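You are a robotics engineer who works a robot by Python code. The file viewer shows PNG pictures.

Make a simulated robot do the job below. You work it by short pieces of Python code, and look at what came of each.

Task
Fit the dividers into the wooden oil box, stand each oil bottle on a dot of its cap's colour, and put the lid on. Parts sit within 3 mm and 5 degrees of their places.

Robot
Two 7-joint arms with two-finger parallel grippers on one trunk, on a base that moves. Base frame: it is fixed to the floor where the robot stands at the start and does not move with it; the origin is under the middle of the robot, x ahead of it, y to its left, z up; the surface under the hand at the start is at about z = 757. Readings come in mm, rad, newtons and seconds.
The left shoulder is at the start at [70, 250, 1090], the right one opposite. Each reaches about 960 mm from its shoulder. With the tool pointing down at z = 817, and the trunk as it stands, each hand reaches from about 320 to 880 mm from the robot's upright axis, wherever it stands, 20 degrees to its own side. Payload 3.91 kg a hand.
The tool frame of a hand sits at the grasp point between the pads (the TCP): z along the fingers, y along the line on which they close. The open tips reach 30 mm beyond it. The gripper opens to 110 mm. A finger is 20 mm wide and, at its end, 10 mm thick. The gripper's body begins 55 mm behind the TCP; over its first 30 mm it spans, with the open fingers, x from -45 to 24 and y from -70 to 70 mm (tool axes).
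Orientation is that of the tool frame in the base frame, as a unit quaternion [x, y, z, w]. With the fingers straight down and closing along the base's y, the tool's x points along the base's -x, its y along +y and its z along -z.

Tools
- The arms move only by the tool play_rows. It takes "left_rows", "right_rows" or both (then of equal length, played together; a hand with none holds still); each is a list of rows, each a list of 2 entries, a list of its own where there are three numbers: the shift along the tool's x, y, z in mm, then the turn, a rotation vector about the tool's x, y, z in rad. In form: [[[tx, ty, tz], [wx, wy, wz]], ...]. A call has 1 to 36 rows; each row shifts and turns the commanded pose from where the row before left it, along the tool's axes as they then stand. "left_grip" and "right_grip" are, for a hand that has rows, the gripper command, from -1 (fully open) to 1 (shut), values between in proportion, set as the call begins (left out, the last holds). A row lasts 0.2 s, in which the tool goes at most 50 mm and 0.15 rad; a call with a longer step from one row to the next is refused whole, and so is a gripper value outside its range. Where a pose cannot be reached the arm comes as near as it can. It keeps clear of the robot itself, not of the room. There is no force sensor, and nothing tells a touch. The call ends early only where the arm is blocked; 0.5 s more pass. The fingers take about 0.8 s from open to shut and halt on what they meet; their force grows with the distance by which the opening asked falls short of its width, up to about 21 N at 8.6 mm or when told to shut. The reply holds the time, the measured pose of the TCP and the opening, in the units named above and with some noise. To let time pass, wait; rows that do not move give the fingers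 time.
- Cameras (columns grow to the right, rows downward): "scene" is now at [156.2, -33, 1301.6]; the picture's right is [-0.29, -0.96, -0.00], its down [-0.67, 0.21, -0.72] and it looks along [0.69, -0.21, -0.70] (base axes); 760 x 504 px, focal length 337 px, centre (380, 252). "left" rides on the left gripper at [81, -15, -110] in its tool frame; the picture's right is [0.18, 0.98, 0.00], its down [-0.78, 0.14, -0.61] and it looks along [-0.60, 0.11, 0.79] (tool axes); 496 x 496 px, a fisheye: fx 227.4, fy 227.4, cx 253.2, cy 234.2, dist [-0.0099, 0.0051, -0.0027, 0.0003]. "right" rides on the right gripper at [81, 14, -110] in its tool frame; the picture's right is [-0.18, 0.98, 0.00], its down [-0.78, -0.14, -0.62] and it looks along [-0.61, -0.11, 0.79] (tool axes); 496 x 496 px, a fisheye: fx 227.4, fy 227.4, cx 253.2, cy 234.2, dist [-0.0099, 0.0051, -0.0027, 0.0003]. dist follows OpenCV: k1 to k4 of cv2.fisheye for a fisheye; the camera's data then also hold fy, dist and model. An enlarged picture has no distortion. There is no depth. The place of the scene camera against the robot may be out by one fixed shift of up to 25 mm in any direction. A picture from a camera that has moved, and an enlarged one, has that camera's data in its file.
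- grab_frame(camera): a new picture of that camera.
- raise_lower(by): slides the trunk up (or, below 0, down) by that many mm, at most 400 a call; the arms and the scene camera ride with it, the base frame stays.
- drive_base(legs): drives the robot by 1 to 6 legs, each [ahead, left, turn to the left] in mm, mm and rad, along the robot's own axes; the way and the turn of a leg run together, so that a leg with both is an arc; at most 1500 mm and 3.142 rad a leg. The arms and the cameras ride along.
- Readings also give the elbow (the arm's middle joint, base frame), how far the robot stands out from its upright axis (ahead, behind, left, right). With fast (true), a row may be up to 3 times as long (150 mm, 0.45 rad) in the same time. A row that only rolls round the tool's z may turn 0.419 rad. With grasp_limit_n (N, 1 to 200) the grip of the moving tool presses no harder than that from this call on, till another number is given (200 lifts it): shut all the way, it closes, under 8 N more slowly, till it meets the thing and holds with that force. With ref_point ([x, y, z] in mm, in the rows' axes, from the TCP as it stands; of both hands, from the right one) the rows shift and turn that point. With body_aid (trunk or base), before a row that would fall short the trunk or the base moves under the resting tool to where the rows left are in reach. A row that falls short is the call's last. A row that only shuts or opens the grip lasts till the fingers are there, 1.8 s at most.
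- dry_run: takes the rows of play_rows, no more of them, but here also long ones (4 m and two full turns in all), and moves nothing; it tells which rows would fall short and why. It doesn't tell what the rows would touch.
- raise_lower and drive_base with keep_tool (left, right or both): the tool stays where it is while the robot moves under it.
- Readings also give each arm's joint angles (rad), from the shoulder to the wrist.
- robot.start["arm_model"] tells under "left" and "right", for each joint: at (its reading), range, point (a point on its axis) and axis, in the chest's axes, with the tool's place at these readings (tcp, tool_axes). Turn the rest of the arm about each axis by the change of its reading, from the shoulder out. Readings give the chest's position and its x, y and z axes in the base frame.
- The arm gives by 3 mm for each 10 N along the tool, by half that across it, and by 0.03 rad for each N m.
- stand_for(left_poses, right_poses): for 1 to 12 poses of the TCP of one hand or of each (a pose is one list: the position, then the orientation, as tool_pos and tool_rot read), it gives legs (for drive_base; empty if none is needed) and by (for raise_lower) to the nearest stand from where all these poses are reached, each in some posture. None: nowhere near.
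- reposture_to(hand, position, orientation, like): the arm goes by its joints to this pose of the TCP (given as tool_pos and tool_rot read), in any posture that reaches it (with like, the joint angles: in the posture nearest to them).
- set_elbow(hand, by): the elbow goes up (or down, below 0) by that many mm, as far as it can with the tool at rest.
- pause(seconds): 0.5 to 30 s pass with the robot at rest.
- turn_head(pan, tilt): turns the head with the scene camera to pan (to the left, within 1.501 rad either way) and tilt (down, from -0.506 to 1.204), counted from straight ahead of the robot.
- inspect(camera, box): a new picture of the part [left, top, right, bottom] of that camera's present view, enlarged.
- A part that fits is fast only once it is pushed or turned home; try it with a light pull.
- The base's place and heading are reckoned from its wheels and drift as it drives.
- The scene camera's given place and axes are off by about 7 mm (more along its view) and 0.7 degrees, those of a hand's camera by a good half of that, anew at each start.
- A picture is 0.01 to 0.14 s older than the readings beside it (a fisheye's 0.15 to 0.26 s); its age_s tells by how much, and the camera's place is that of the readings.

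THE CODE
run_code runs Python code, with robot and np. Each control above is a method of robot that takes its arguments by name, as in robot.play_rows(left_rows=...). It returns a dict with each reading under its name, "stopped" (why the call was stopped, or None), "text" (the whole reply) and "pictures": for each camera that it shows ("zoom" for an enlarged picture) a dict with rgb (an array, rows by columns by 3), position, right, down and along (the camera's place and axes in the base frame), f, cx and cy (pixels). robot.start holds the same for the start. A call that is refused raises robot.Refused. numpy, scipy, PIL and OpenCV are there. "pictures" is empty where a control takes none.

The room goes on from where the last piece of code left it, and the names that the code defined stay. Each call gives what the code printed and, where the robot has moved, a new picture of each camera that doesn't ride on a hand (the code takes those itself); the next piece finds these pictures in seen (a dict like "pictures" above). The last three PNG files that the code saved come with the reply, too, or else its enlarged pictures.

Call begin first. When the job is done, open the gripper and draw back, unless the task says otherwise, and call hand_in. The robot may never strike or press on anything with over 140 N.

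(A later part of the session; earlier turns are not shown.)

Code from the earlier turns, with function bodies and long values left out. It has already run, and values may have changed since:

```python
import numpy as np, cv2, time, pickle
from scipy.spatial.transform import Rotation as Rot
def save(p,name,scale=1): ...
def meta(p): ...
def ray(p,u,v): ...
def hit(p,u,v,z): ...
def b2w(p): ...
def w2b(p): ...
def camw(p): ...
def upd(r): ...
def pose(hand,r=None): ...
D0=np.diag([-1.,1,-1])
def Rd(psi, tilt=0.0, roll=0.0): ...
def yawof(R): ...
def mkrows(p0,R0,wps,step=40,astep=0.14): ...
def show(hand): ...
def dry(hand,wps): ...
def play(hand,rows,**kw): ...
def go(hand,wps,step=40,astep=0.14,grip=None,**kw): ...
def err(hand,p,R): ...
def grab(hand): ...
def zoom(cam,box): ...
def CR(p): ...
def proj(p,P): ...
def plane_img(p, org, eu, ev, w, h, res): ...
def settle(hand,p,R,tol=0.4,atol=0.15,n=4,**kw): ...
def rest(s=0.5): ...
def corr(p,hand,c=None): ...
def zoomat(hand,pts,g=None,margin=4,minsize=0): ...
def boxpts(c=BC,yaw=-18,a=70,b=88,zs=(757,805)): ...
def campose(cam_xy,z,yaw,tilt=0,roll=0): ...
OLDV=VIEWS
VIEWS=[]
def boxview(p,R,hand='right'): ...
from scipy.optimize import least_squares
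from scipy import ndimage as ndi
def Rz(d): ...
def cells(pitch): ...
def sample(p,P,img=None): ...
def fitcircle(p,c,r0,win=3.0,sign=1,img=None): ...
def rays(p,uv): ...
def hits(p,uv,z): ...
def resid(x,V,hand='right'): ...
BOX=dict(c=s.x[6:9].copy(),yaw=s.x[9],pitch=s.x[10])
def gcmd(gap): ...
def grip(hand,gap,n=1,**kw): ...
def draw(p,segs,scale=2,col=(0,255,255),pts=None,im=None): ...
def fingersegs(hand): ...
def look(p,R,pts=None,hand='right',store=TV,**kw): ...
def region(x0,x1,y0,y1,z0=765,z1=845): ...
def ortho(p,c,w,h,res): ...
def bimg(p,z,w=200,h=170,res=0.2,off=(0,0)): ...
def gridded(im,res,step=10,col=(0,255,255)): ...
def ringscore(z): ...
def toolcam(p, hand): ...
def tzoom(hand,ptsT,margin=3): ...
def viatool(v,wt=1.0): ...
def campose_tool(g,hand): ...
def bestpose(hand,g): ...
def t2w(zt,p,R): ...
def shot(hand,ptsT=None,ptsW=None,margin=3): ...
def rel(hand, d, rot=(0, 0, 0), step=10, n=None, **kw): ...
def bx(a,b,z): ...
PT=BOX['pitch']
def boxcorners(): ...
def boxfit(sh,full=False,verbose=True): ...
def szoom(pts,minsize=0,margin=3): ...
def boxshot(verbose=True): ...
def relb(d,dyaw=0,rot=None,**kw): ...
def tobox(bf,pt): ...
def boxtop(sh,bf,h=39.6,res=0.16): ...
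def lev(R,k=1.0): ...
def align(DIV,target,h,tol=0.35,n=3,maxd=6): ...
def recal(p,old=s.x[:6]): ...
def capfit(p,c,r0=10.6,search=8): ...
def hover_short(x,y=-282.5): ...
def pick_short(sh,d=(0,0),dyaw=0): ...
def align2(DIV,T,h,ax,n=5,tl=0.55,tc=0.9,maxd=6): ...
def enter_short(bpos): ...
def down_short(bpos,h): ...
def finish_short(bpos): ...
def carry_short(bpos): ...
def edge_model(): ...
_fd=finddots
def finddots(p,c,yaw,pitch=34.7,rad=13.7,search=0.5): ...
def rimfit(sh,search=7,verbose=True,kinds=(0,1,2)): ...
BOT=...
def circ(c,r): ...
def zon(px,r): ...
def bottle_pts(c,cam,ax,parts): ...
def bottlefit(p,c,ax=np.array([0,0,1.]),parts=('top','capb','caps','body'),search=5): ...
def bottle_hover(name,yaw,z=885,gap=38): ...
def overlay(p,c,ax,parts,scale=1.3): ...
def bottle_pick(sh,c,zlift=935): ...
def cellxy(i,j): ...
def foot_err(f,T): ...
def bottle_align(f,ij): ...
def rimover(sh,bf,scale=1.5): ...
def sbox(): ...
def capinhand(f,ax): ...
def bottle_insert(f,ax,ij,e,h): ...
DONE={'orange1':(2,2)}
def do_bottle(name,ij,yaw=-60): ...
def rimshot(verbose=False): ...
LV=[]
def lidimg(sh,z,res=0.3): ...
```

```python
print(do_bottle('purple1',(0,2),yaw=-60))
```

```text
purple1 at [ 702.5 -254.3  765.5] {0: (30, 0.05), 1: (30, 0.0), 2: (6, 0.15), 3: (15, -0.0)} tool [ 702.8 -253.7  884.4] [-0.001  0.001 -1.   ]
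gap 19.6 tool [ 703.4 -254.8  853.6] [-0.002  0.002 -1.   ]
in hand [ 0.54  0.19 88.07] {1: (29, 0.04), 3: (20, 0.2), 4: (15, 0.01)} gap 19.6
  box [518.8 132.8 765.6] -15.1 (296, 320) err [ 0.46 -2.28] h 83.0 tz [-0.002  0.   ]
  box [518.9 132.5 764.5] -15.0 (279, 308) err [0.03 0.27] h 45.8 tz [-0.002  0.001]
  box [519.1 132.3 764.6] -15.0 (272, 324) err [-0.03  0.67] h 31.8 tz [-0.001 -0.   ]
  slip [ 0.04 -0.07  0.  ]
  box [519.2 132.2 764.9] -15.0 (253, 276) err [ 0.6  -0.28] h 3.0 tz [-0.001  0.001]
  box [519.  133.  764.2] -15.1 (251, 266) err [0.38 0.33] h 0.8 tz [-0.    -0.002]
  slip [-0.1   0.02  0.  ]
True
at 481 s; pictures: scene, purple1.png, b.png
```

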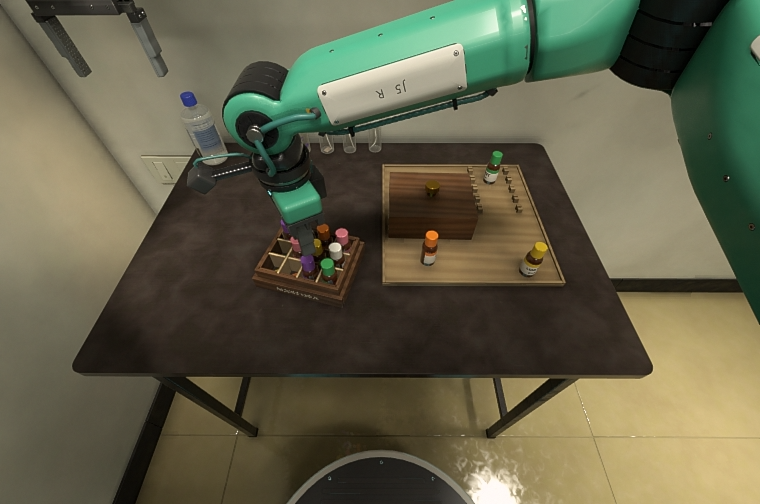

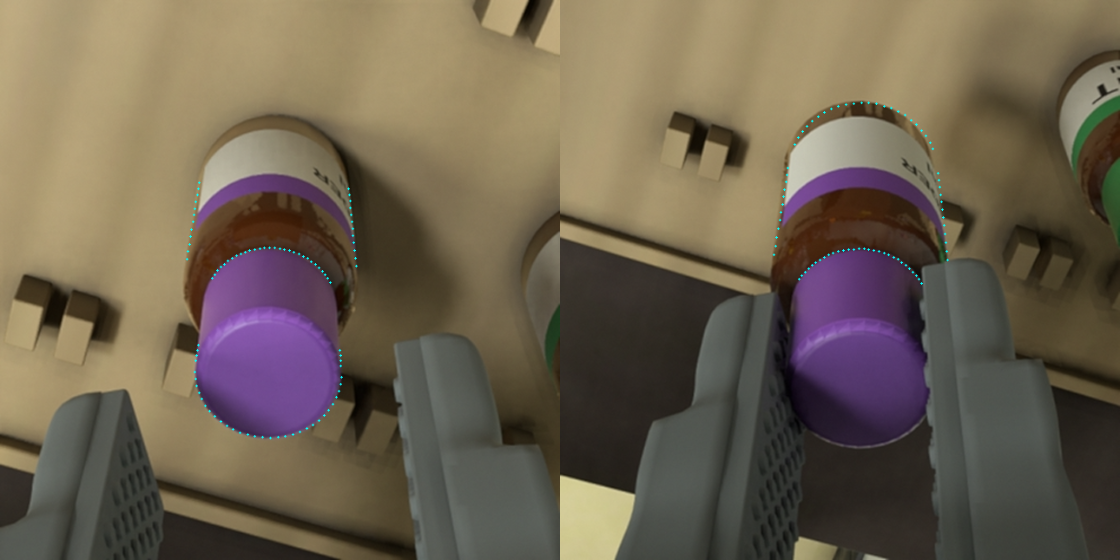

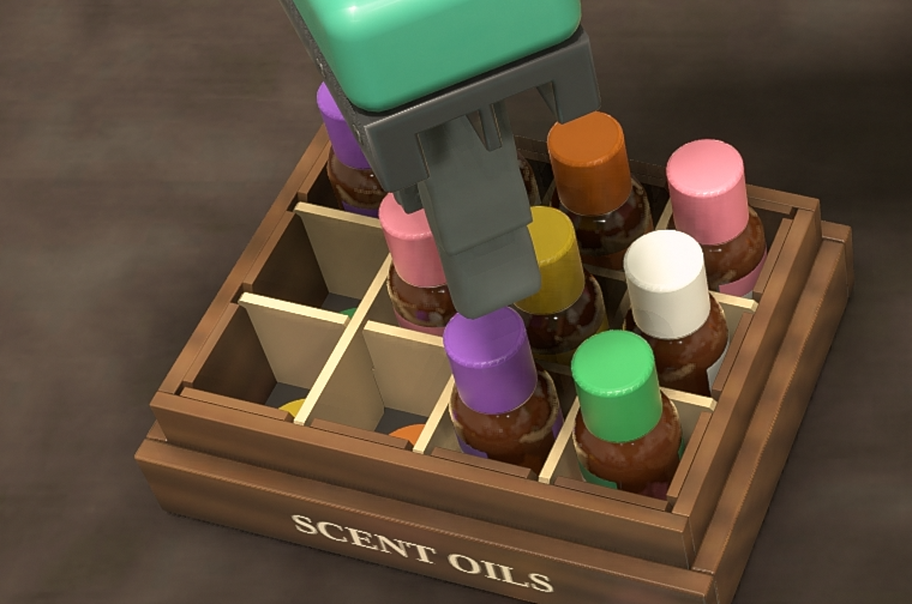

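```python
print(do_bottle('green2',(1,0),yaw=-60))
```

```text
green2 at [ 766.6 -246.7  765.5] {0: (30, 0.1), 1: (30, 0.05), 2: (8, 0.27), 3: (22, -0.05)} tool [ 764.7 -247.   884.8] [ 0.001  0.    -1.   ]
gap 19.8 tool [ 764.8 -246.1  851.3] [ 0.001  0.    -1.   ]
in hand [-2.17 -0.05 85.76] {1: (28, 0.23), 3: (19, -0.05), 4: (23, -0.07)} gap 19.8
  box [519.4 132.8 765.7] -15.0 (345, 227) err [-0.61 -1.95] h 82.9 tz [ 0.    -0.001]
  box [519.8 132.4 765. ] -15.0 (311, 208) err [ 0.33 -0.38] h 44.0 tz [ 0.001 -0.001]
  box [519.  132.2 764.6] -15.0 (301, 209) err [0.25 0.1 ] h 32.3 tz [ 0. -0.]
  slip [ 0.07 -0.01  0.  ]
  box [519.6 132.9 765. ] -15.0 (261, 170) err [-0.33  0.4 ] h 2.6 tz [-0. -0.]
  box [519.3 132.5 763.8] -14.9 (269, 178) err [0.37 0.53] h 0.7 tz [0.002 0.   ]
  slip [-0.   -0.01  0.  ]
True
at 506 s; pictures: scene, green2.png, b.png
```

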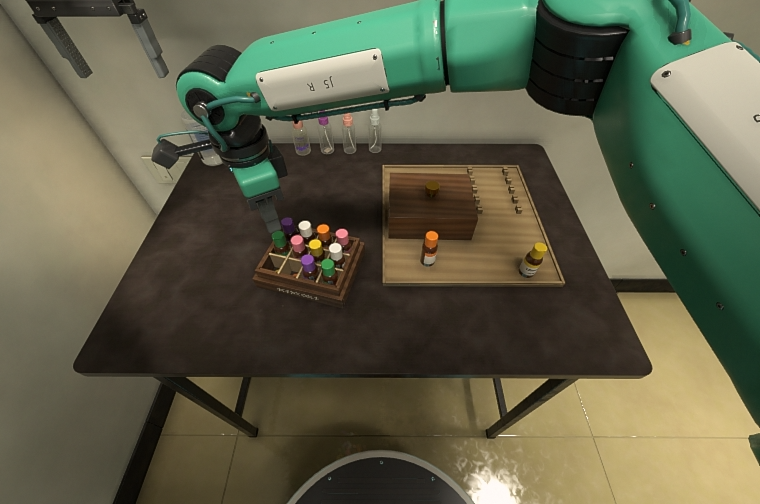

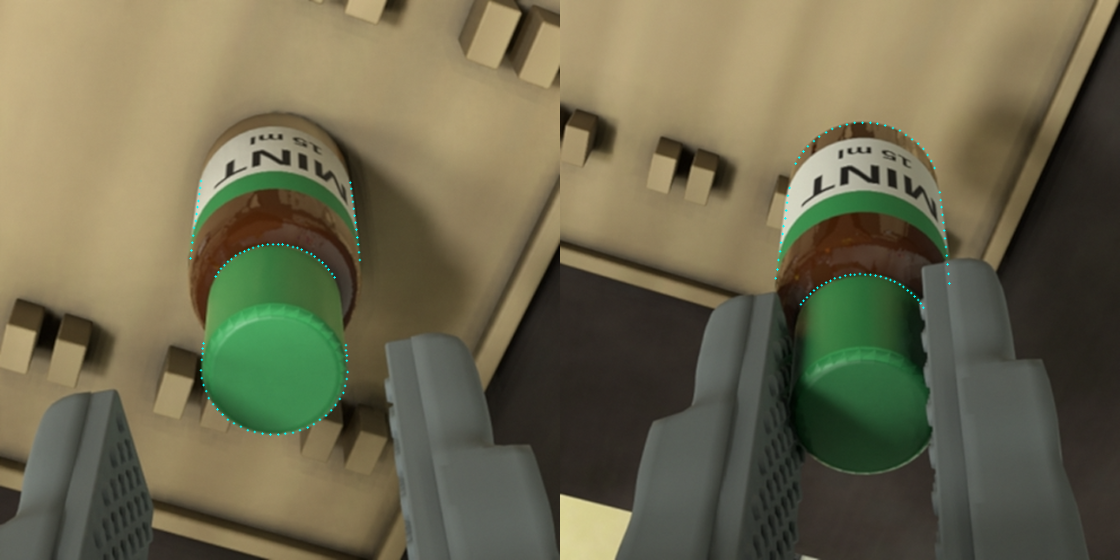

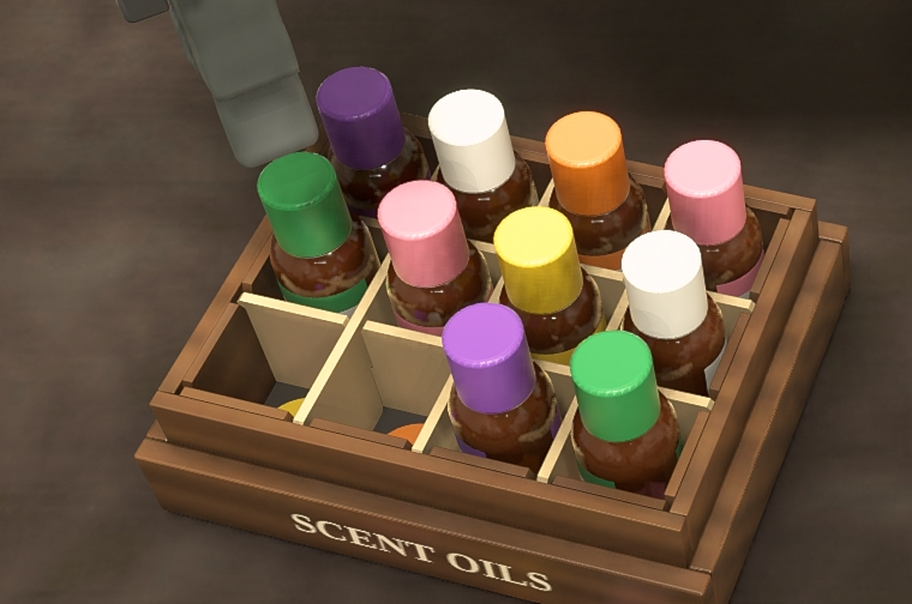

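```python
print(do_bottle('orange2',(0,1),yaw=-60))
```

```text
orange2 at [534.  -85.4 765.5] {0: (30, 0.04), 1: (30, 0.05), 2: (7, 0.07), 3: (22, -0.09)} tool [533.4 -84.6 886.1] [-0.001 -0.003 -1.   ]
gap 19.7 tool [534.5 -85.1 851.9] [-0.001  0.007 -1.   ]
in hand [-1.04 -0.07 86.41] {1: (29, 0.09), 3: (17, 0.13), 4: (19, -0.19)} gap 19.7
  box [518.6 132.2 764.6] -15.0 (203, 234) err [ 0.08 -1.76] h 85.1 tz [ 0.003 -0.002]
  box [519.3 131.9 765.8] -14.9 (182, 204) err [-0.7   0.73] h 44.9 tz [ 0.002 -0.002]
  box [518.7 132.8 765.2] -14.9 (181, 203) err [-0.53  0.68] h 43.4 tz [ 0.003 -0.002]
  box [519.3 133.2 765. ] -14.9 (180, 194) err [-1.06  0.57] h 30.8 tz [ 0.003 -0.002]
  slip [-0.03  0.12  0.  ]
  box [518.8 133.5 765.3] -15.0 (165, 159) err [-0.45  0.47] h 2.5 tz [ 0.003 -0.002]
  box [519.1 132.  765.5] -14.9 (157, 165) err [-0.32  0.12] h 0.2 tz [ 0.003 -0.002]
  slip [-0.05  0.04  0.  ]
True
at 528 s; pictures: scene, orange2.png, b.png
```

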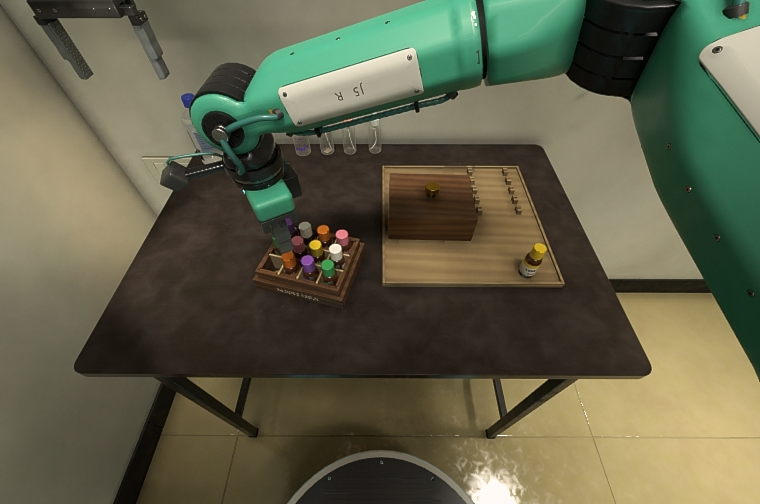

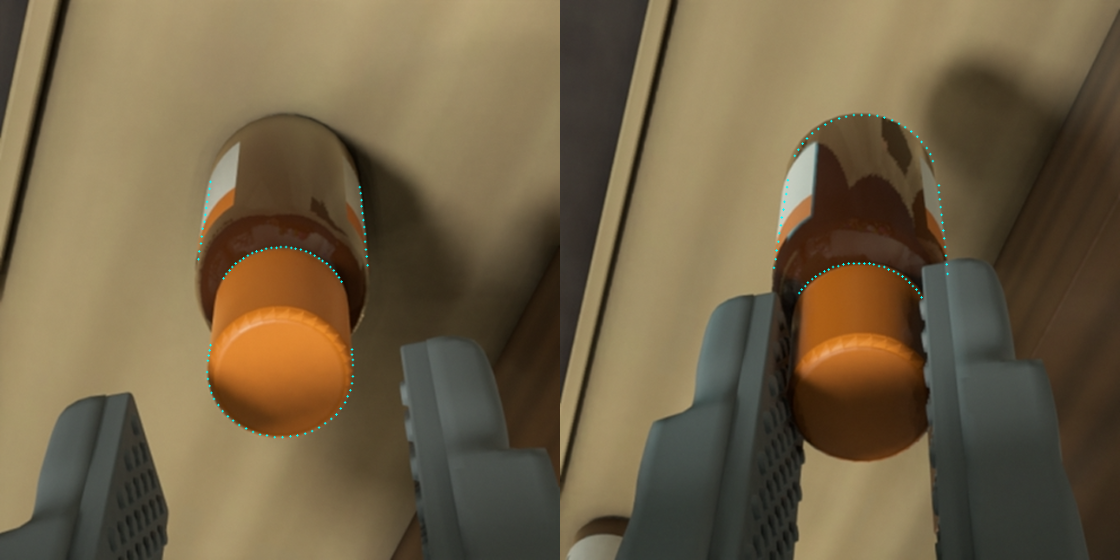

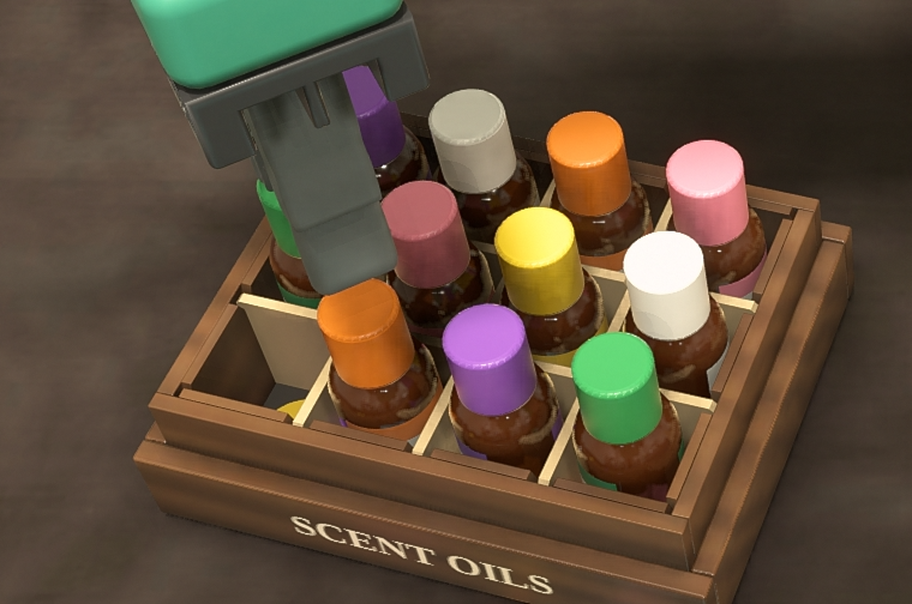

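```python
YB=30.; print(do_bottle('lemon1',(0,0),yaw=-40))
```

```text
lemon1 at [ 508.9 -266.3  765.5] {0: (30, 0.08), 1: (30, 0.04), 2: (7, 0.15), 3: (18, -0.03)} tool [ 509.  -262.6  884.3] [ 0.001 -0.008 -1.   ]
gap 20.0 tool [ 508.4 -268.4  851.3] [ 0.     0.001 -1.   ]
in hand [ 0.86  0.84 85.77] {1: (29, 0.17), 3: (18, -0.02), 4: (20, -0.23)} gap 20.0
  box [518.7 132.7 767.7] -15.1 (180, 334) err [ 2.73 -0.04] h 80.3 tz [-0.    -0.005]
  box [518.3 133.9 765.5] -15.1 (211, 359) err [ 1.07 -1.07] h 44.8 tz [ 0.    -0.005]
  box [519.2 132.9 765.6] -15.1 (209, 375) err [-0.05 -0.36] h 44.7 tz [-0.    -0.004]
  box [519.1 134.3 764.2] -15.0 (215, 347) err [-1.24  0.53] h 31.8 tz [-0.001 -0.006]
  slip [-0.02  0.04  0.  ]
  box [519.2 133.1 765.2] -15.0 (185, 285) err [0.37 0.61] h 3.1 tz [-0.001 -0.004]
  box [519.7 133.1 765. ] -15.0 (181, 296) err [-0.45  0.11] h 0.1 tz [ 0.    -0.004]
  slip [-0.01 -0.    0.  ]
True
at 553 s; pictures: scene, lemon1.png, b.png
```

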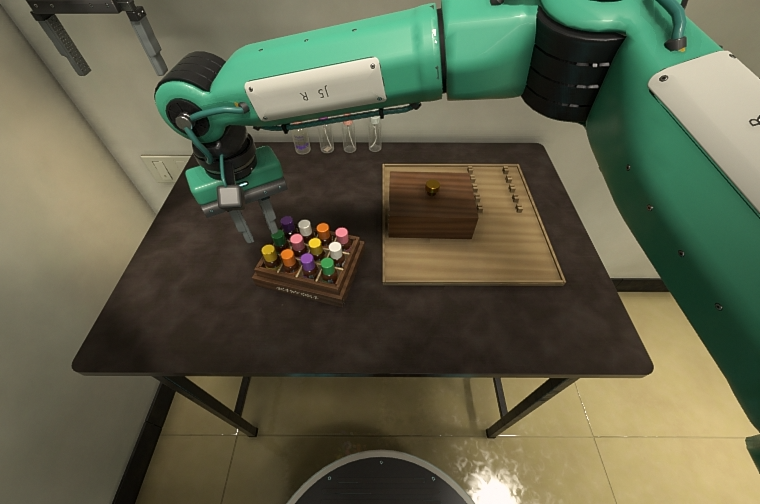

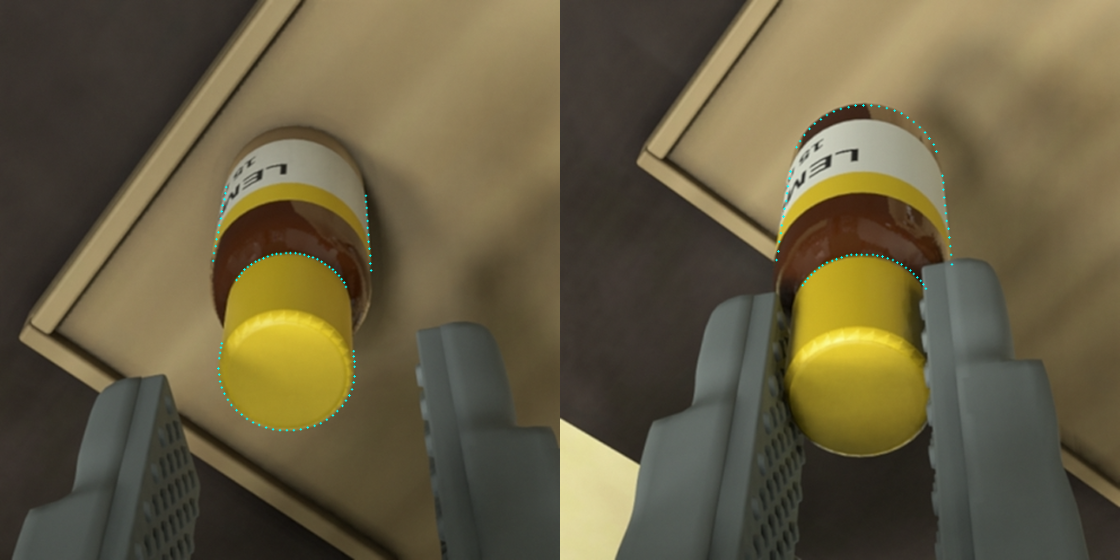

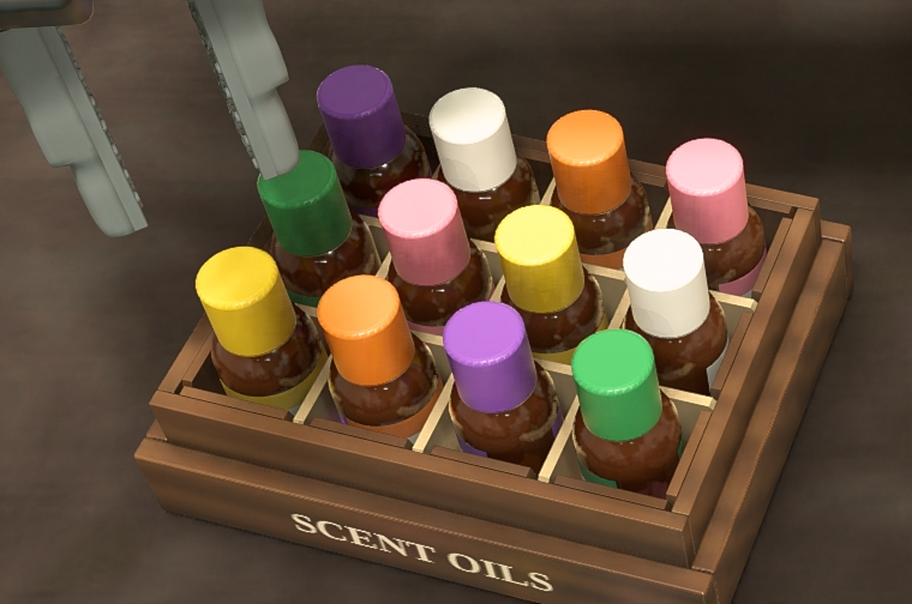

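```python
p,R=pose('right'); go('right',[([p[0],p[1],940],R)])
p,R=campose((519,132),950,BOX['yaw'],15); go('right',[(p,R)],grip=gcmd(60)); rest()
shB=shot('right',ptsW=[bx(a,b,z) for a in(-68,68) for b in(-85,85) for z in(785,805)]); bf=rimfit(shB)
for n,ij in DONE.items():
    c=bf['c']+bf['R']@[*cellxy(*ij),73.9]; f_=capfit(shB['w'],c,10.45,3)
    print(n,ij,(bf['R'].T@(f_[0]-c))[:2].round(1),round(f_[1],1),f_[2])
save(gridded(plane_img(shB['w'],bf['c']+[0,0,39.6],-bf['R'][:,1],-bf['R'][:,0],185,150,0.16)[0],0.16),'a.png')
# ledge height from earlier empty-box views
def ledge(z):
    vals=[]
    for v in VIEWS:
        p=corr(viatool(v,0.5)['z'],'right'); R=Rz(-15.405)
        im=plane_img(p,[519.05,131.45,z],-R[:,1],-R[:,0],185,150,0.3)[0]; vals.append(im)
    return vals
L_=ledge(790); save(np.vstack([np.hstack([gridded(L_[i],0.3) for i in(0,5)]),np.hstack([gridded(L_[i],0.3) for i in(3,7)])]),'b.png')
print([VIEWS[i]['z']['position'] for i in(0,5,3,7)])
```

```text
rim n 436 303 [519.14 132.   765.53 -14.96]
orange1 (2, 2) [0.5 0.1] 10.4 65
pink1 (2, 3) [-1.  -0.4] 10.3 70
white1 (1, 3) [ 0.3 -0.8] 10.4 70
white2 (2, 1) [-0.3 -0.2] 10.5 53
purple2 (2, 0) [-0.3 -1.1] 10.3 65
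lemon2 (1, 2) [-0.8  0.2] 10.5 71
green1 (0, 3) [0.3 0.1] 10.3 64
pink2 (1, 1) [-0.4 -1.2] 10.4 71
purple1 (0, 2) [-0.   0.1] 10.3 65
green2 (1, 0) [0.6 0.1] 10.3 67
orange2 (0, 1) [ 0.7 -0. ] 11.3 44
lemon1 (0, 0) [-0.  -0.1] 10.4 70
[array([ 501.258,  135.588, 1046.3  ]), array([531.108, 165.339, 989.5  ]), array([519.79 ,  89.681, 992.1  ]), array([560.752, 147.477, 998.7  ])]
at 556 s; pictures: scene, a.png, b.png
```

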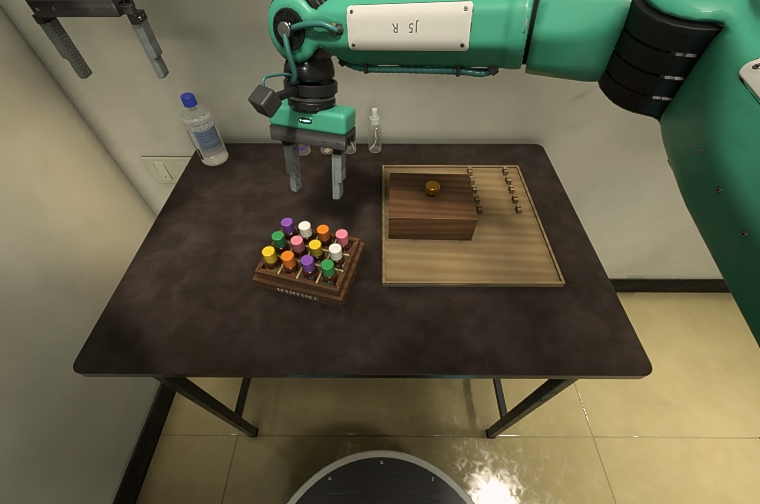

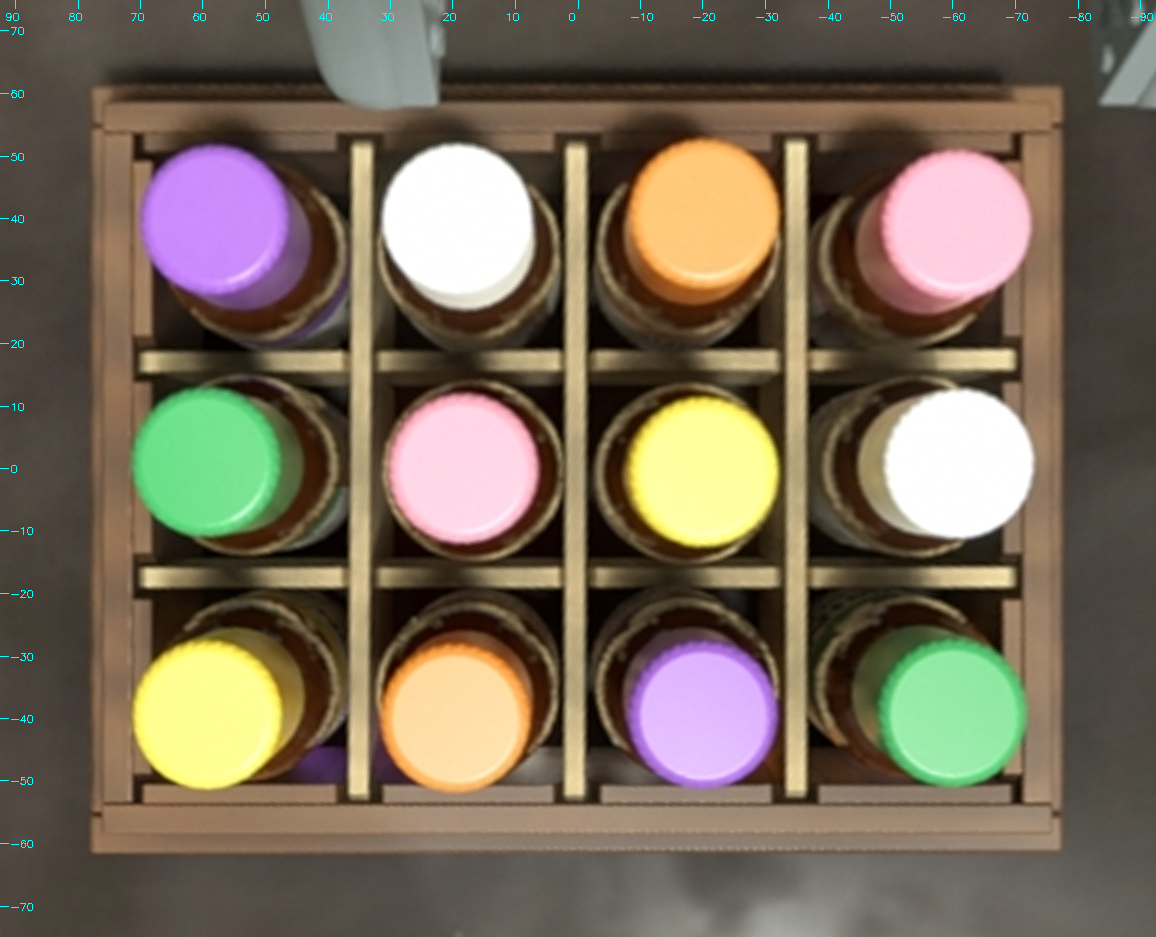

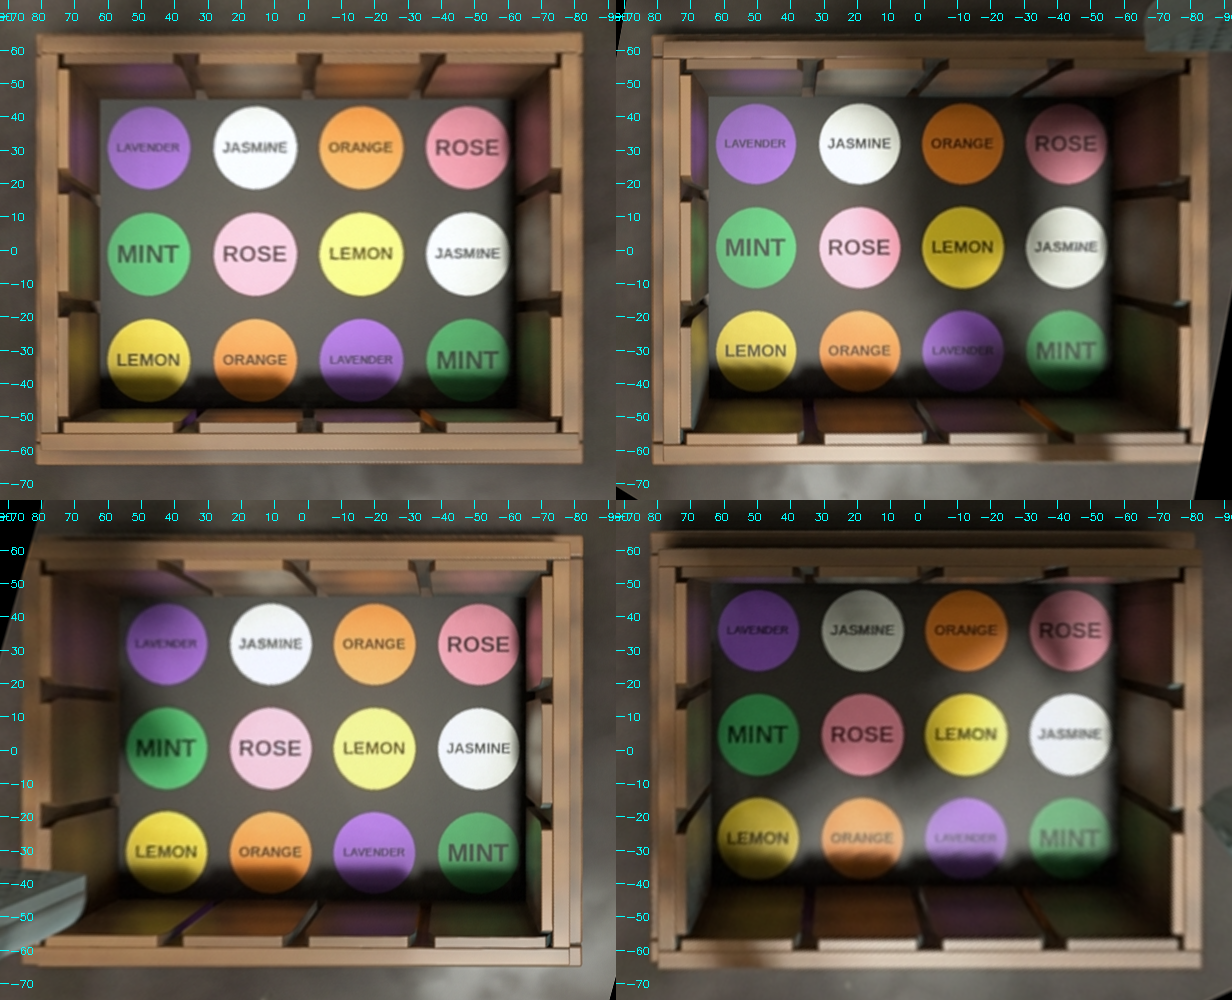

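```python
def segpts(segs,step=3):
    P=[];T=[];K=[]
    for k,(a,b) in enumerate(segs):
        a=np.array(a,float);b=np.array(b,float); 
        P.append((a,b))
    return P
def edgefind(p,A,B,n,win,thr=2.0,img=None):
    """edge points near segment A-B. returns t, uv, normal"""
    t=(np.arange(n)+.5)/n; P=A+(B-A)*t[:,None]; uv=proj(p,P); d=proj(p,P+(B-A)*1e-3)-uv; d/=np.linalg.norm(d,axis=1,keepdims=True); nn=np.stack([-d[:,1],d[:,0]],1)
    ss=np.arange(-win-1,win+1.01,0.2); img=p['rgb'].astype(np.float32) if img is None else img; v=0
    for o in(-1.5,0,1.5):
        m=(uv[:,None]+o*d[:,None]+ss[None,:,None]*nn[:,None]).astype(np.float32); v=v+cv2.remap(img,m[...,0],m[...,1],cv2.INTER_CUBIC,borderValue=(np.nan,)*3)/3
    bad=np.isnan(v).any((1,2)); g=np.linalg.norm(ndi.gaussian_filter1d(np.nan_to_num(v),3,axis=1,order=1,mode='nearest'),axis=2)*5
    k=g.argmax(1); ok=~bad&(k>5)&(k<len(ss)-6)&(g.max(1)>thr)
    return t[ok],(uv+ss[k][:,None]*nn)[ok],nn[ok]
def modelfit(views,segf,x0,wins=(6,3,2),n=30,prior=None,xs=None,thr=2.0):
    x=np.array(x0,float)
    for win in wins:
        obs=[]
        for vi,p in enumerate(views):
            for k,(A,B) in enumerate(segf(x,vi)):
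                m=max(3,min(n,int(np.linalg.norm(B-A)/2)))
                t,uv,nn=edgefind(p,A,B,m,win,thr); 
                if len(t): obs.append((vi,k,t,uv,nn))
        def f(x,sep=False):
            S=[segf(x,vi) for vi in range(len(views))]; out=[]
            for vi,k,t,uv,nn in obs:
                A,B=S[vi][k]; out.append(((proj(views[vi],A+(B-A)*t[:,None])-uv)*nn).sum(1)/0.4)
            if sep: return out
            r=np.concatenate(out); r=np.sign(r)*np.sqrt(np.log1p(r*r))
            return np.r_[r,prior(x)] if prior else r
        s_=least_squares(f,x,x_scale=xs if xs is not None else 1.0); x=s_.x
    rs=f(x,True); info=[(o[0],o[1],int((abs(r)<2).sum()),round(float(np.median(r))*0.4,2)) for o,r in zip(obs,rs)]
    return x,info
def rect(c,R,ha,hb,z):
    C=[c+R@[a,b,z] for a,b in[(-ha,-hb),(-ha,hb),(ha,hb),(ha,-hb)]]; return [(C[i],C[(i+1)%4]) for i in range(4)]
# lid top: per-view xy offsets allowed
vs=[v['w'] for v in LV]
def lidseg(x,vi): return rect(np.array([x[0]+x[6+2*vi],x[1]+x[7+2*vi],x[2]]),Rz(x[3]),x[4],x[5],0)
x,info=modelfit(vs,lidseg,[653,-97,826,-1.2,65.3,82.7]+[0]*10,wins=(8,4,2),prior=lambda x:x[6:]/0.5)
print(x.round(2),info)
vs=[corr(viatool(v,0.5)['z'],'right') for v in VIEWS]
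cs=[boxfit(dict(w=p,p=np.zeros(3),R=np.eye(3)),verbose=False) if False else None for p in vs]
def ledseg(x,vi): return rect(bf['c'],bf['R'],x[0],x[1],x[2])
x,info=modelfit([shB['w']],ledseg,[65.4,82.9,21.3],wins=(2,1.5),prior=lambda x:[(x[1]-x[0]-17.42)/0.02]); print(x,info)
```

```text
[652.33 -96.59 826.64  -1.27  65.19  82.94  -0.05  -1.13  -0.45  -0.04   0.44   0.29  -0.23   0.43   0.29   0.44] [(0, 0, 24, -0.27), (0, 1, 30, -0.01), (0, 2, 25, 0.0), (0, 3, 4, -0.97), (1, 0, 25, 0.04), (1, 1, 30, -0.02), (1, 2, 23, -0.02), (1, 3, 26, -0.57), (2, 0, 29, -0.21), (2, 1, 30, 0.01), (2, 2, 26, -0.14), (2, 3, 2, 0.83), (3, 0, 26, 0.03), (3, 1, 30, 0.21), (3, 2, 30, 0.0), (3, 3, 17, 0.23), (4, 0, 29, 0.44), (4, 1, 30, 0.04), (4, 2, 30, 0.17), (4, 3, 30, -0.02)]
[64.546 81.96  23.845] [(0, 0, 22, -0.11), (0, 1, 30, -0.1), (0, 2, 4, 1.1), (0, 3, 30, 0.1)]
at 556 s; pictures: none, as the robot has not moved
```

```python
vs=[];bp=[]
for v in VIEWS:
    p=corr(viatool(v,0.5)['z'],'right'); ks=list(v['dots']); uv=np.array([v['dots'][k][0] for k in ks])
    s_=least_squares(lambda x:(proj(p,x[:3]+cells(PT)[ks]@Rz(x[3]).T)-uv).ravel(),[519,131.4,765.7,-15.4]); vs.append(p); bp.append(s_.x)
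for v in OLDV[2:]:
    p=corr(viatool(v,0.5)['z'],'right'); d=_fd(p,np.array([519,131.4,765.7]),-15.4,PT,13.55,4); ks=list(d)
    if len(ks)<4: continue
    uv=np.array([d[k][0] for k in ks])
    s_=least_squares(lambda x:(proj(p,x[:3]+cells(PT)[ks]@Rz(x[3]).T)-uv).ravel(),[519,131.4,765.7,-15.4]); vs.append(p); bp.append(s_.x)
def vis(p,c,R,k,ha,hb,z):
    o=(p['position']-c)@R; dirn=[(-1,0),(0,1),(1,0),(0,-1)][k]; oc=o[0]*dirn[0]+o[1]*dirn[1]; h=[ha,hb,ha,hb][k]; nk=[58.6,76.05,58.6,76.05][k]
    return oc+(h-oc)*(o[2]-39.6)/(o[2]-z)>nk+1.5
VIS=[[k for k in range(4) if vis(p,b[:3],Rz(b[3]),k,65.3,82.7,22)] for p,b in zip(vs,bp)]
def ledseg(x,vi): r_=rect(bp[vi][:3],Rz(bp[vi][3]),x[0],x[1],x[2]); return [r_[k] for k in VIS[vi]]
x,info=modelfit(vs,ledseg,[65.2,82.6,22],wins=(2,1.5),n=15,thr=3); print(x); print([(i[2],i[3]) for i in info])
im=gridded(plane_img(vs[-6],bp[-6][:3]+Rz(bp[-6][3])@[-60,60,x[2]],-Rz(bp[-6][3])[:,1],-Rz(bp[-6][3])[:,0],60,40,0.08)[0],0.08,5); save(im,'a.png')
save(szoom([bx(a_,b_,z) for a_ in(-66,-40) for b_ in(-84,-50) for z in(760,810)],minsize=60),'b.png',1.3)
```

```text
[65.572 82.521 21.708]
[(3, -0.8), (5, -0.65), (8, -0.26), (15, 0.38), (12, 0.0), (3, 0.94), (4, -1.29), (15, -0.24), (1, -1.15), (13, 0.37), (3, -1.58), (15, -0.77), (14, 0.5), (15, -0.06), (15, 0.56), (15, 0.29), (7, -1.0), (14, 0.53), (4, -1.3), (14, -0.23), (15, 0.29), (8, -0.76), (9, -0.61), (7, 0.22), (8, -0.55), (15, -0.04), (4, -1.7), (7, -0.35), (15, 0.07), (14, 0.35), (1, 0.75), (4, -1.72), (15, -0.23), (15, 0.36), (15, 0.56), (6, -0.78), (5, -0.49), (5, -0.2), (15, 0.53), (13, -0.19), (15, 0.77), (4, -0.67), (0, 1.47), (7, 0.37), (10, -0.01), (7, 0.68), (11, -0.18), (0, 1.01), (1, 0.76), (3, 0.94), (13, 0.07), (6, 0.14), (15, 0.39)]
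at 556 s; pictures: a.png, b.png
```

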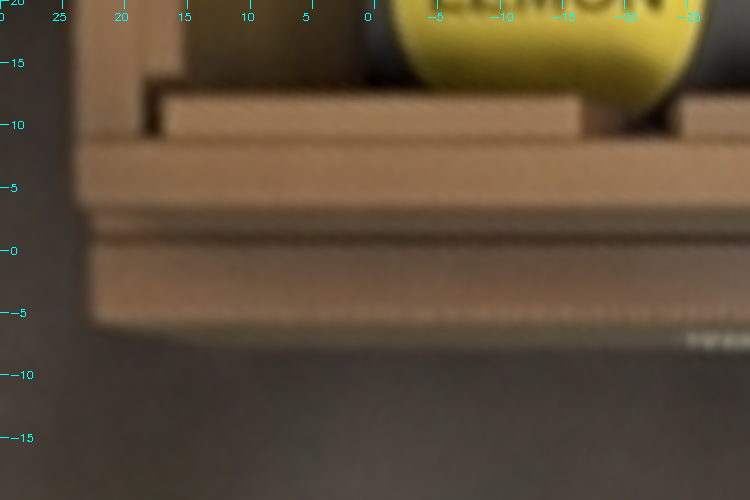

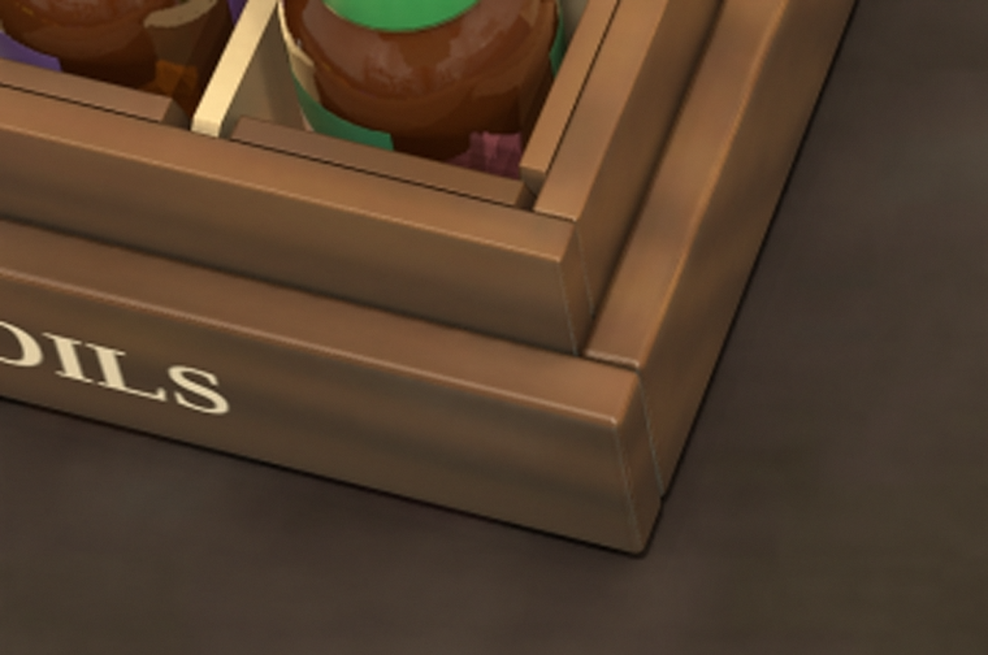

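```python
LA,LB,LH=65.25,82.8,61.0
RL=Rd(-1.27); LC=np.array([652.3,-96.6,826.6])
go('right',[([*LC[:2],945],RL),([*LC[:2],896],RL,15)],grip=gcmd(44)); rest(); show('right')
def lidshot(): 
    return shot('right',[[x,y,z] for x in(-10,70) for y in(-88,88) for z in(33,100)],margin=4)
sh=shot('right',ptsW=[LC+Rz(-1.27)@[a,b,0] for a in(-68,30) for b in(-86,86)],margin=4)
def lseg(x,vi):
    c=np.array(x[:3]); R=Rz(x[3]); q=lambda a,b:c+R@[a,b,0]
    return [(q(-LA,-LB),q(-LA,LB)),(q(-LA,LB),q(25,LB)),(q(-LA,-LB),q(25,-LB))]
x,info=modelfit([sh['w']],lseg,[*LC,-1.27],wins=(8,4,2)); print(x,info,sh['p'],yawof(sh['R']),sh['R'][:,2])
save(draw(sh['w'],lseg(x,0)+[circ([x[0],x[1],850],13.5),circ([x[0],x[1],838],13.5)],2),'a.png'); LX=x
```

```text
right p [653.2 -97.4 898. ] yaw -1.29 z [-0.001  0.002 -1.   ] gap 43.9 q [ 1.76  0.42 -1.87  1.47 -1.38  1.37 -2.11] elb [ 435. -395. 1164.] t 558.9 
[653.375 -95.775 827.106  -1.369] [(0, 0, 29, -0.01), (0, 1, 30, -0.0), (0, 2, 28, -0.0)] [653.041 -96.734 897.939] -1.3712145522082424 [-0.001  0.002 -1.   ]
at 559 s; pictures: scene, a.png
```

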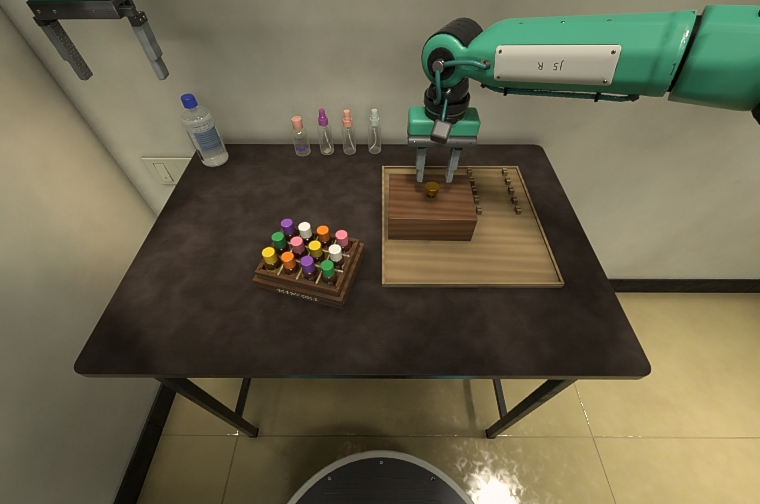

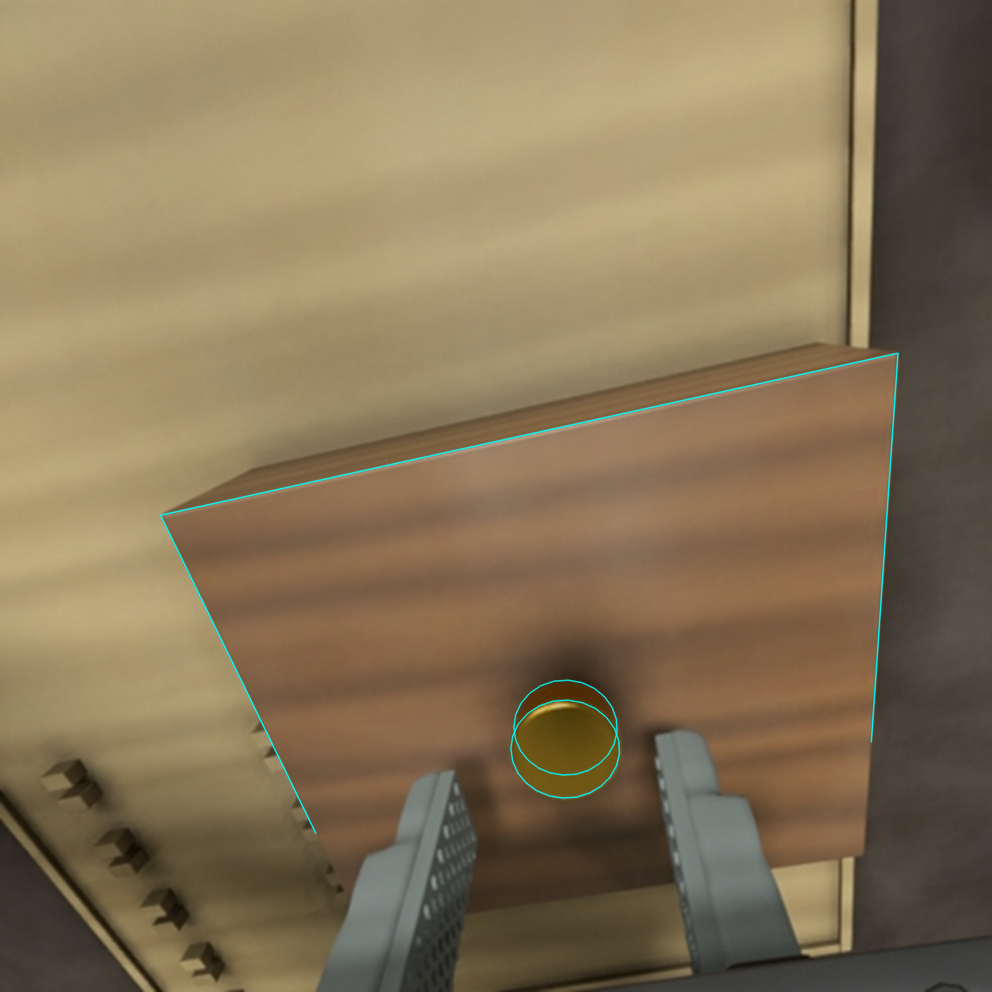

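```python
rel('right',[LX[0]-sh['p'][0],LX[1]-sh['p'][1],-10]); rel('right',[0,0,861.5-sh['p'][2]+10],step=7); rest(); show('right')
def lid_seg_T(x,vi=0):
    # x: centre of top in tool frame, rotvec (deg) applied to D0-based lid frame
    c=np.array(x[:3]); R=Rot.from_rotvec(np.radians(x[3:6])).as_matrix()@D0; q=lambda a,b,z=0:c+R@[a,b,z]
    return [(q(-LA,-LB),q(-LA,LB)),(q(-LA,LB),q(0,LB)),(q(-LA,-LB),q(0,-LB)),(q(-LA,-LB,-LH),q(-LA,LB,-LH)),(q(-LA,LB),q(-LA,LB,-LH)),(q(-LA,-LB),q(-LA,-LB,-LH))]
def lidfit(x0,wins=(6,3,2)):
    sh=lidshot(); x,info=modelfit([sh['t']],lid_seg_T,x0,wins=wins,xs=[1,1,1,.5,.5,.5]); print('lid in tool',x.round(2),[(i[1],i[2],i[3]) for i in info]); return sh,x
sh0,x0=lidfit([0,0,35,0,0,0])
grip('right',0,n=2); show('right')
rel('right',[0,0,12],step=4); rest(); show('right')
sh1,x1=lidfit(x0)
save(np.hstack([draw(sh0['t'],lid_seg_T(x0),1.4),draw(sh1['t'],lid_seg_T(x1),1.4)]),'a.png')
save(szoom(region(585,730,-10,-190,765,880),minsize=126),'b.png',1.2)
```

```text
right p [653.6 -95.  861.8] yaw -1.29 z [ 0.001  0.004 -1.   ] gap 43.9 q [ 1.74  0.41 -1.91  1.46 -1.39  1.31 -2.11] elb [ 439. -388. 1144.] t 561.4 
lid in tool [-0.74 -0.75 35.24  0.15  0.36  0.01] [(0, 29, -0.02), (1, 30, -0.0), (2, 30, -0.0), (3, 30, 0.21), (4, 25, 0.15), (5, 30, 0.0)]
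right p [653.7 -94.6 861. ] yaw -1.29 z [-0.001  0.002 -1.   ] gap 27.5 q [ 1.73  0.4  -1.91  1.46 -1.39  1.31 -2.11] elb [ 440. -389. 1145.] t 562.2 
right p [653.1 -95.4 872.1] yaw -1.29 z [-0.004  0.001 -1.   ] gap 27.5 q [ 1.75  0.41 -1.9   1.46 -1.38  1.33 -2.11] elb [ 437. -388. 1147.] t 563.7 
lid in tool [-0.62  0.07 34.39 -0.02  0.21 -0.02] [(0, 29, -0.02), (1, 30, -0.01), (2, 30, -0.0), (3, 30, 0.01), (4, 25, 0.03), (5, 30, -0.01)]
at 564 s; pictures: scene, a.png, b.png
```

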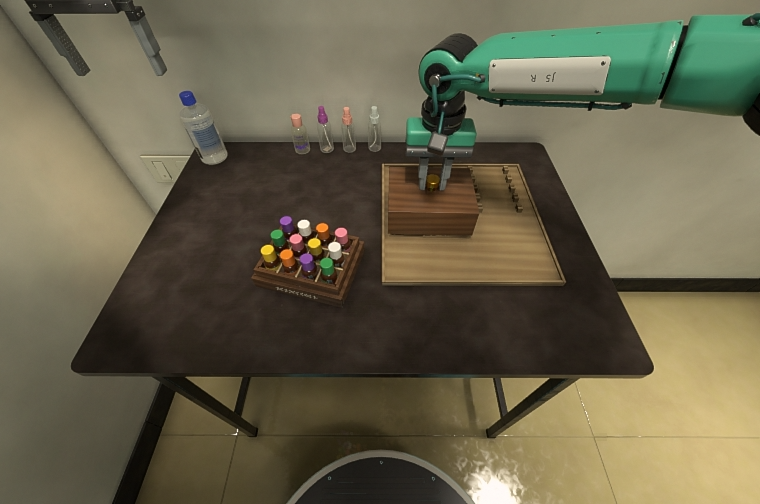

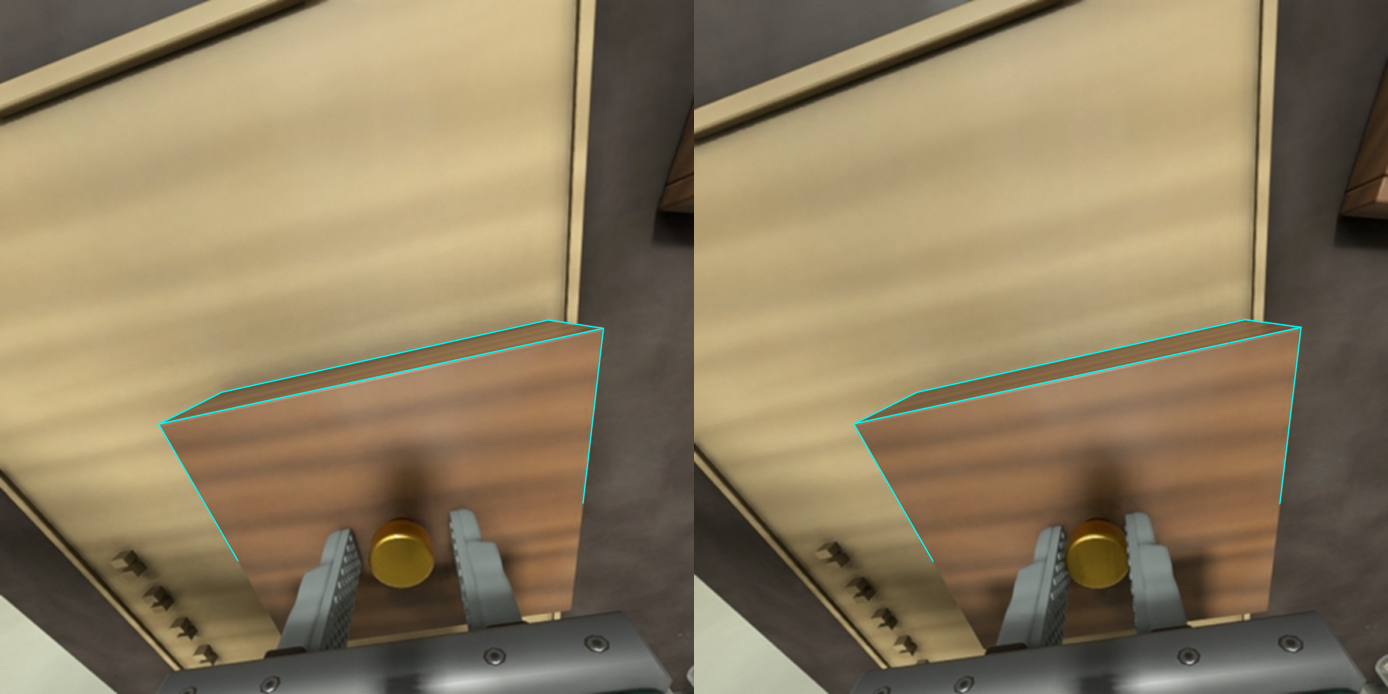

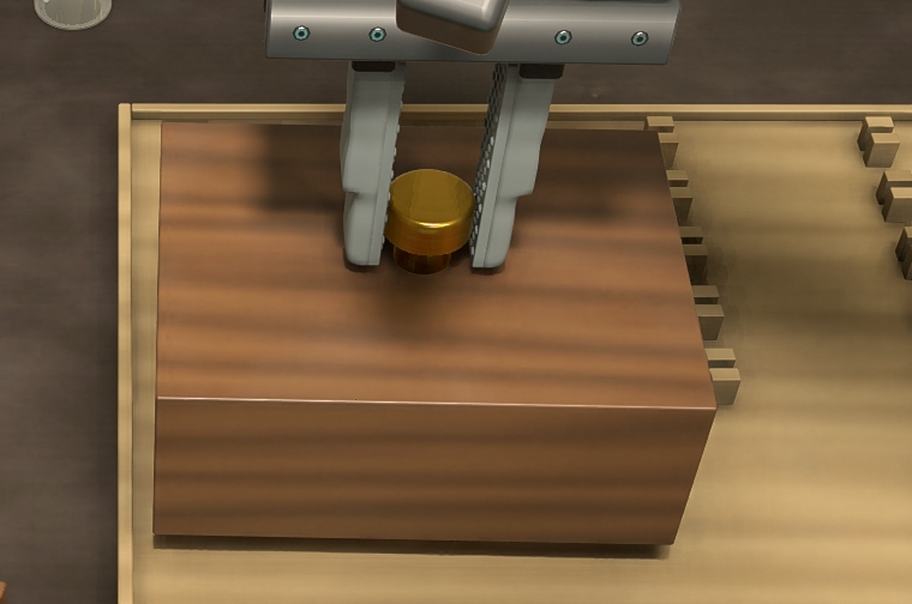

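```python
rel('right',[0,0,88],step=15)
RLB=Rd(BOX['yaw'])
go('right',[(bx(35,0,960),RLB),(bx(35,0,950),RLB,5)],step=20,astep=0.05); rest(); show('right')
shL,xl=lidfit(x1)
def frontshot(): return shot('right',ptsW=[bx(a,b,z) for a in(-70,-30) for b in(-86,86) for z in(762,810)],margin=4)
sh=frontshot(); bf=rimfit(sh); print(bf['tp'],yawof(bf['tR']),bf['tR'][:,2])
save(rimover(sh,bf,2),'a.png')
def frontimg(sh,c,R,z,res=0.15): return gridded(plane_img(sh['w'],c+R@[-60,0,z],-R[:,1],-R[:,0],185,40,res)[0],res)
save(np.vstack([frontimg(sh,bf['c'],bf['R'],21.7),gridded(plane_img(sh['w'],bf['c']+bf['R']@[-65.3,0,10],-bf['R'][:,1],[0,0,-1],185,50,0.15)[0],0.15)]),'b.png')
```

```text
right p [552.7 123.4 951.4] yaw -14.71 z [-0.003  0.008 -1.   ] gap 27.5 q [ 1.86  0.01 -1.8   1.44 -1.25  1.38 -1.52] elb [ 452. -235. 1204.] t 569.7 
lid in tool [-0.69  0.13 34.56  0.15  0.37  0.02] [(0, 29, -0.01), (1, 30, -0.02), (2, 30, 0.01), (3, 28, 0.01), (4, 23, 0.18), (5, 30, -0.0)]
rim n 98 118 [513.26 133.49 767.86 -15.05]
[ 40.435  -0.727 183.227] 0.4039026175568825 [-0.003  0.007 -1.   ]
at 570 s; pictures: scene, a.png, b.png
```

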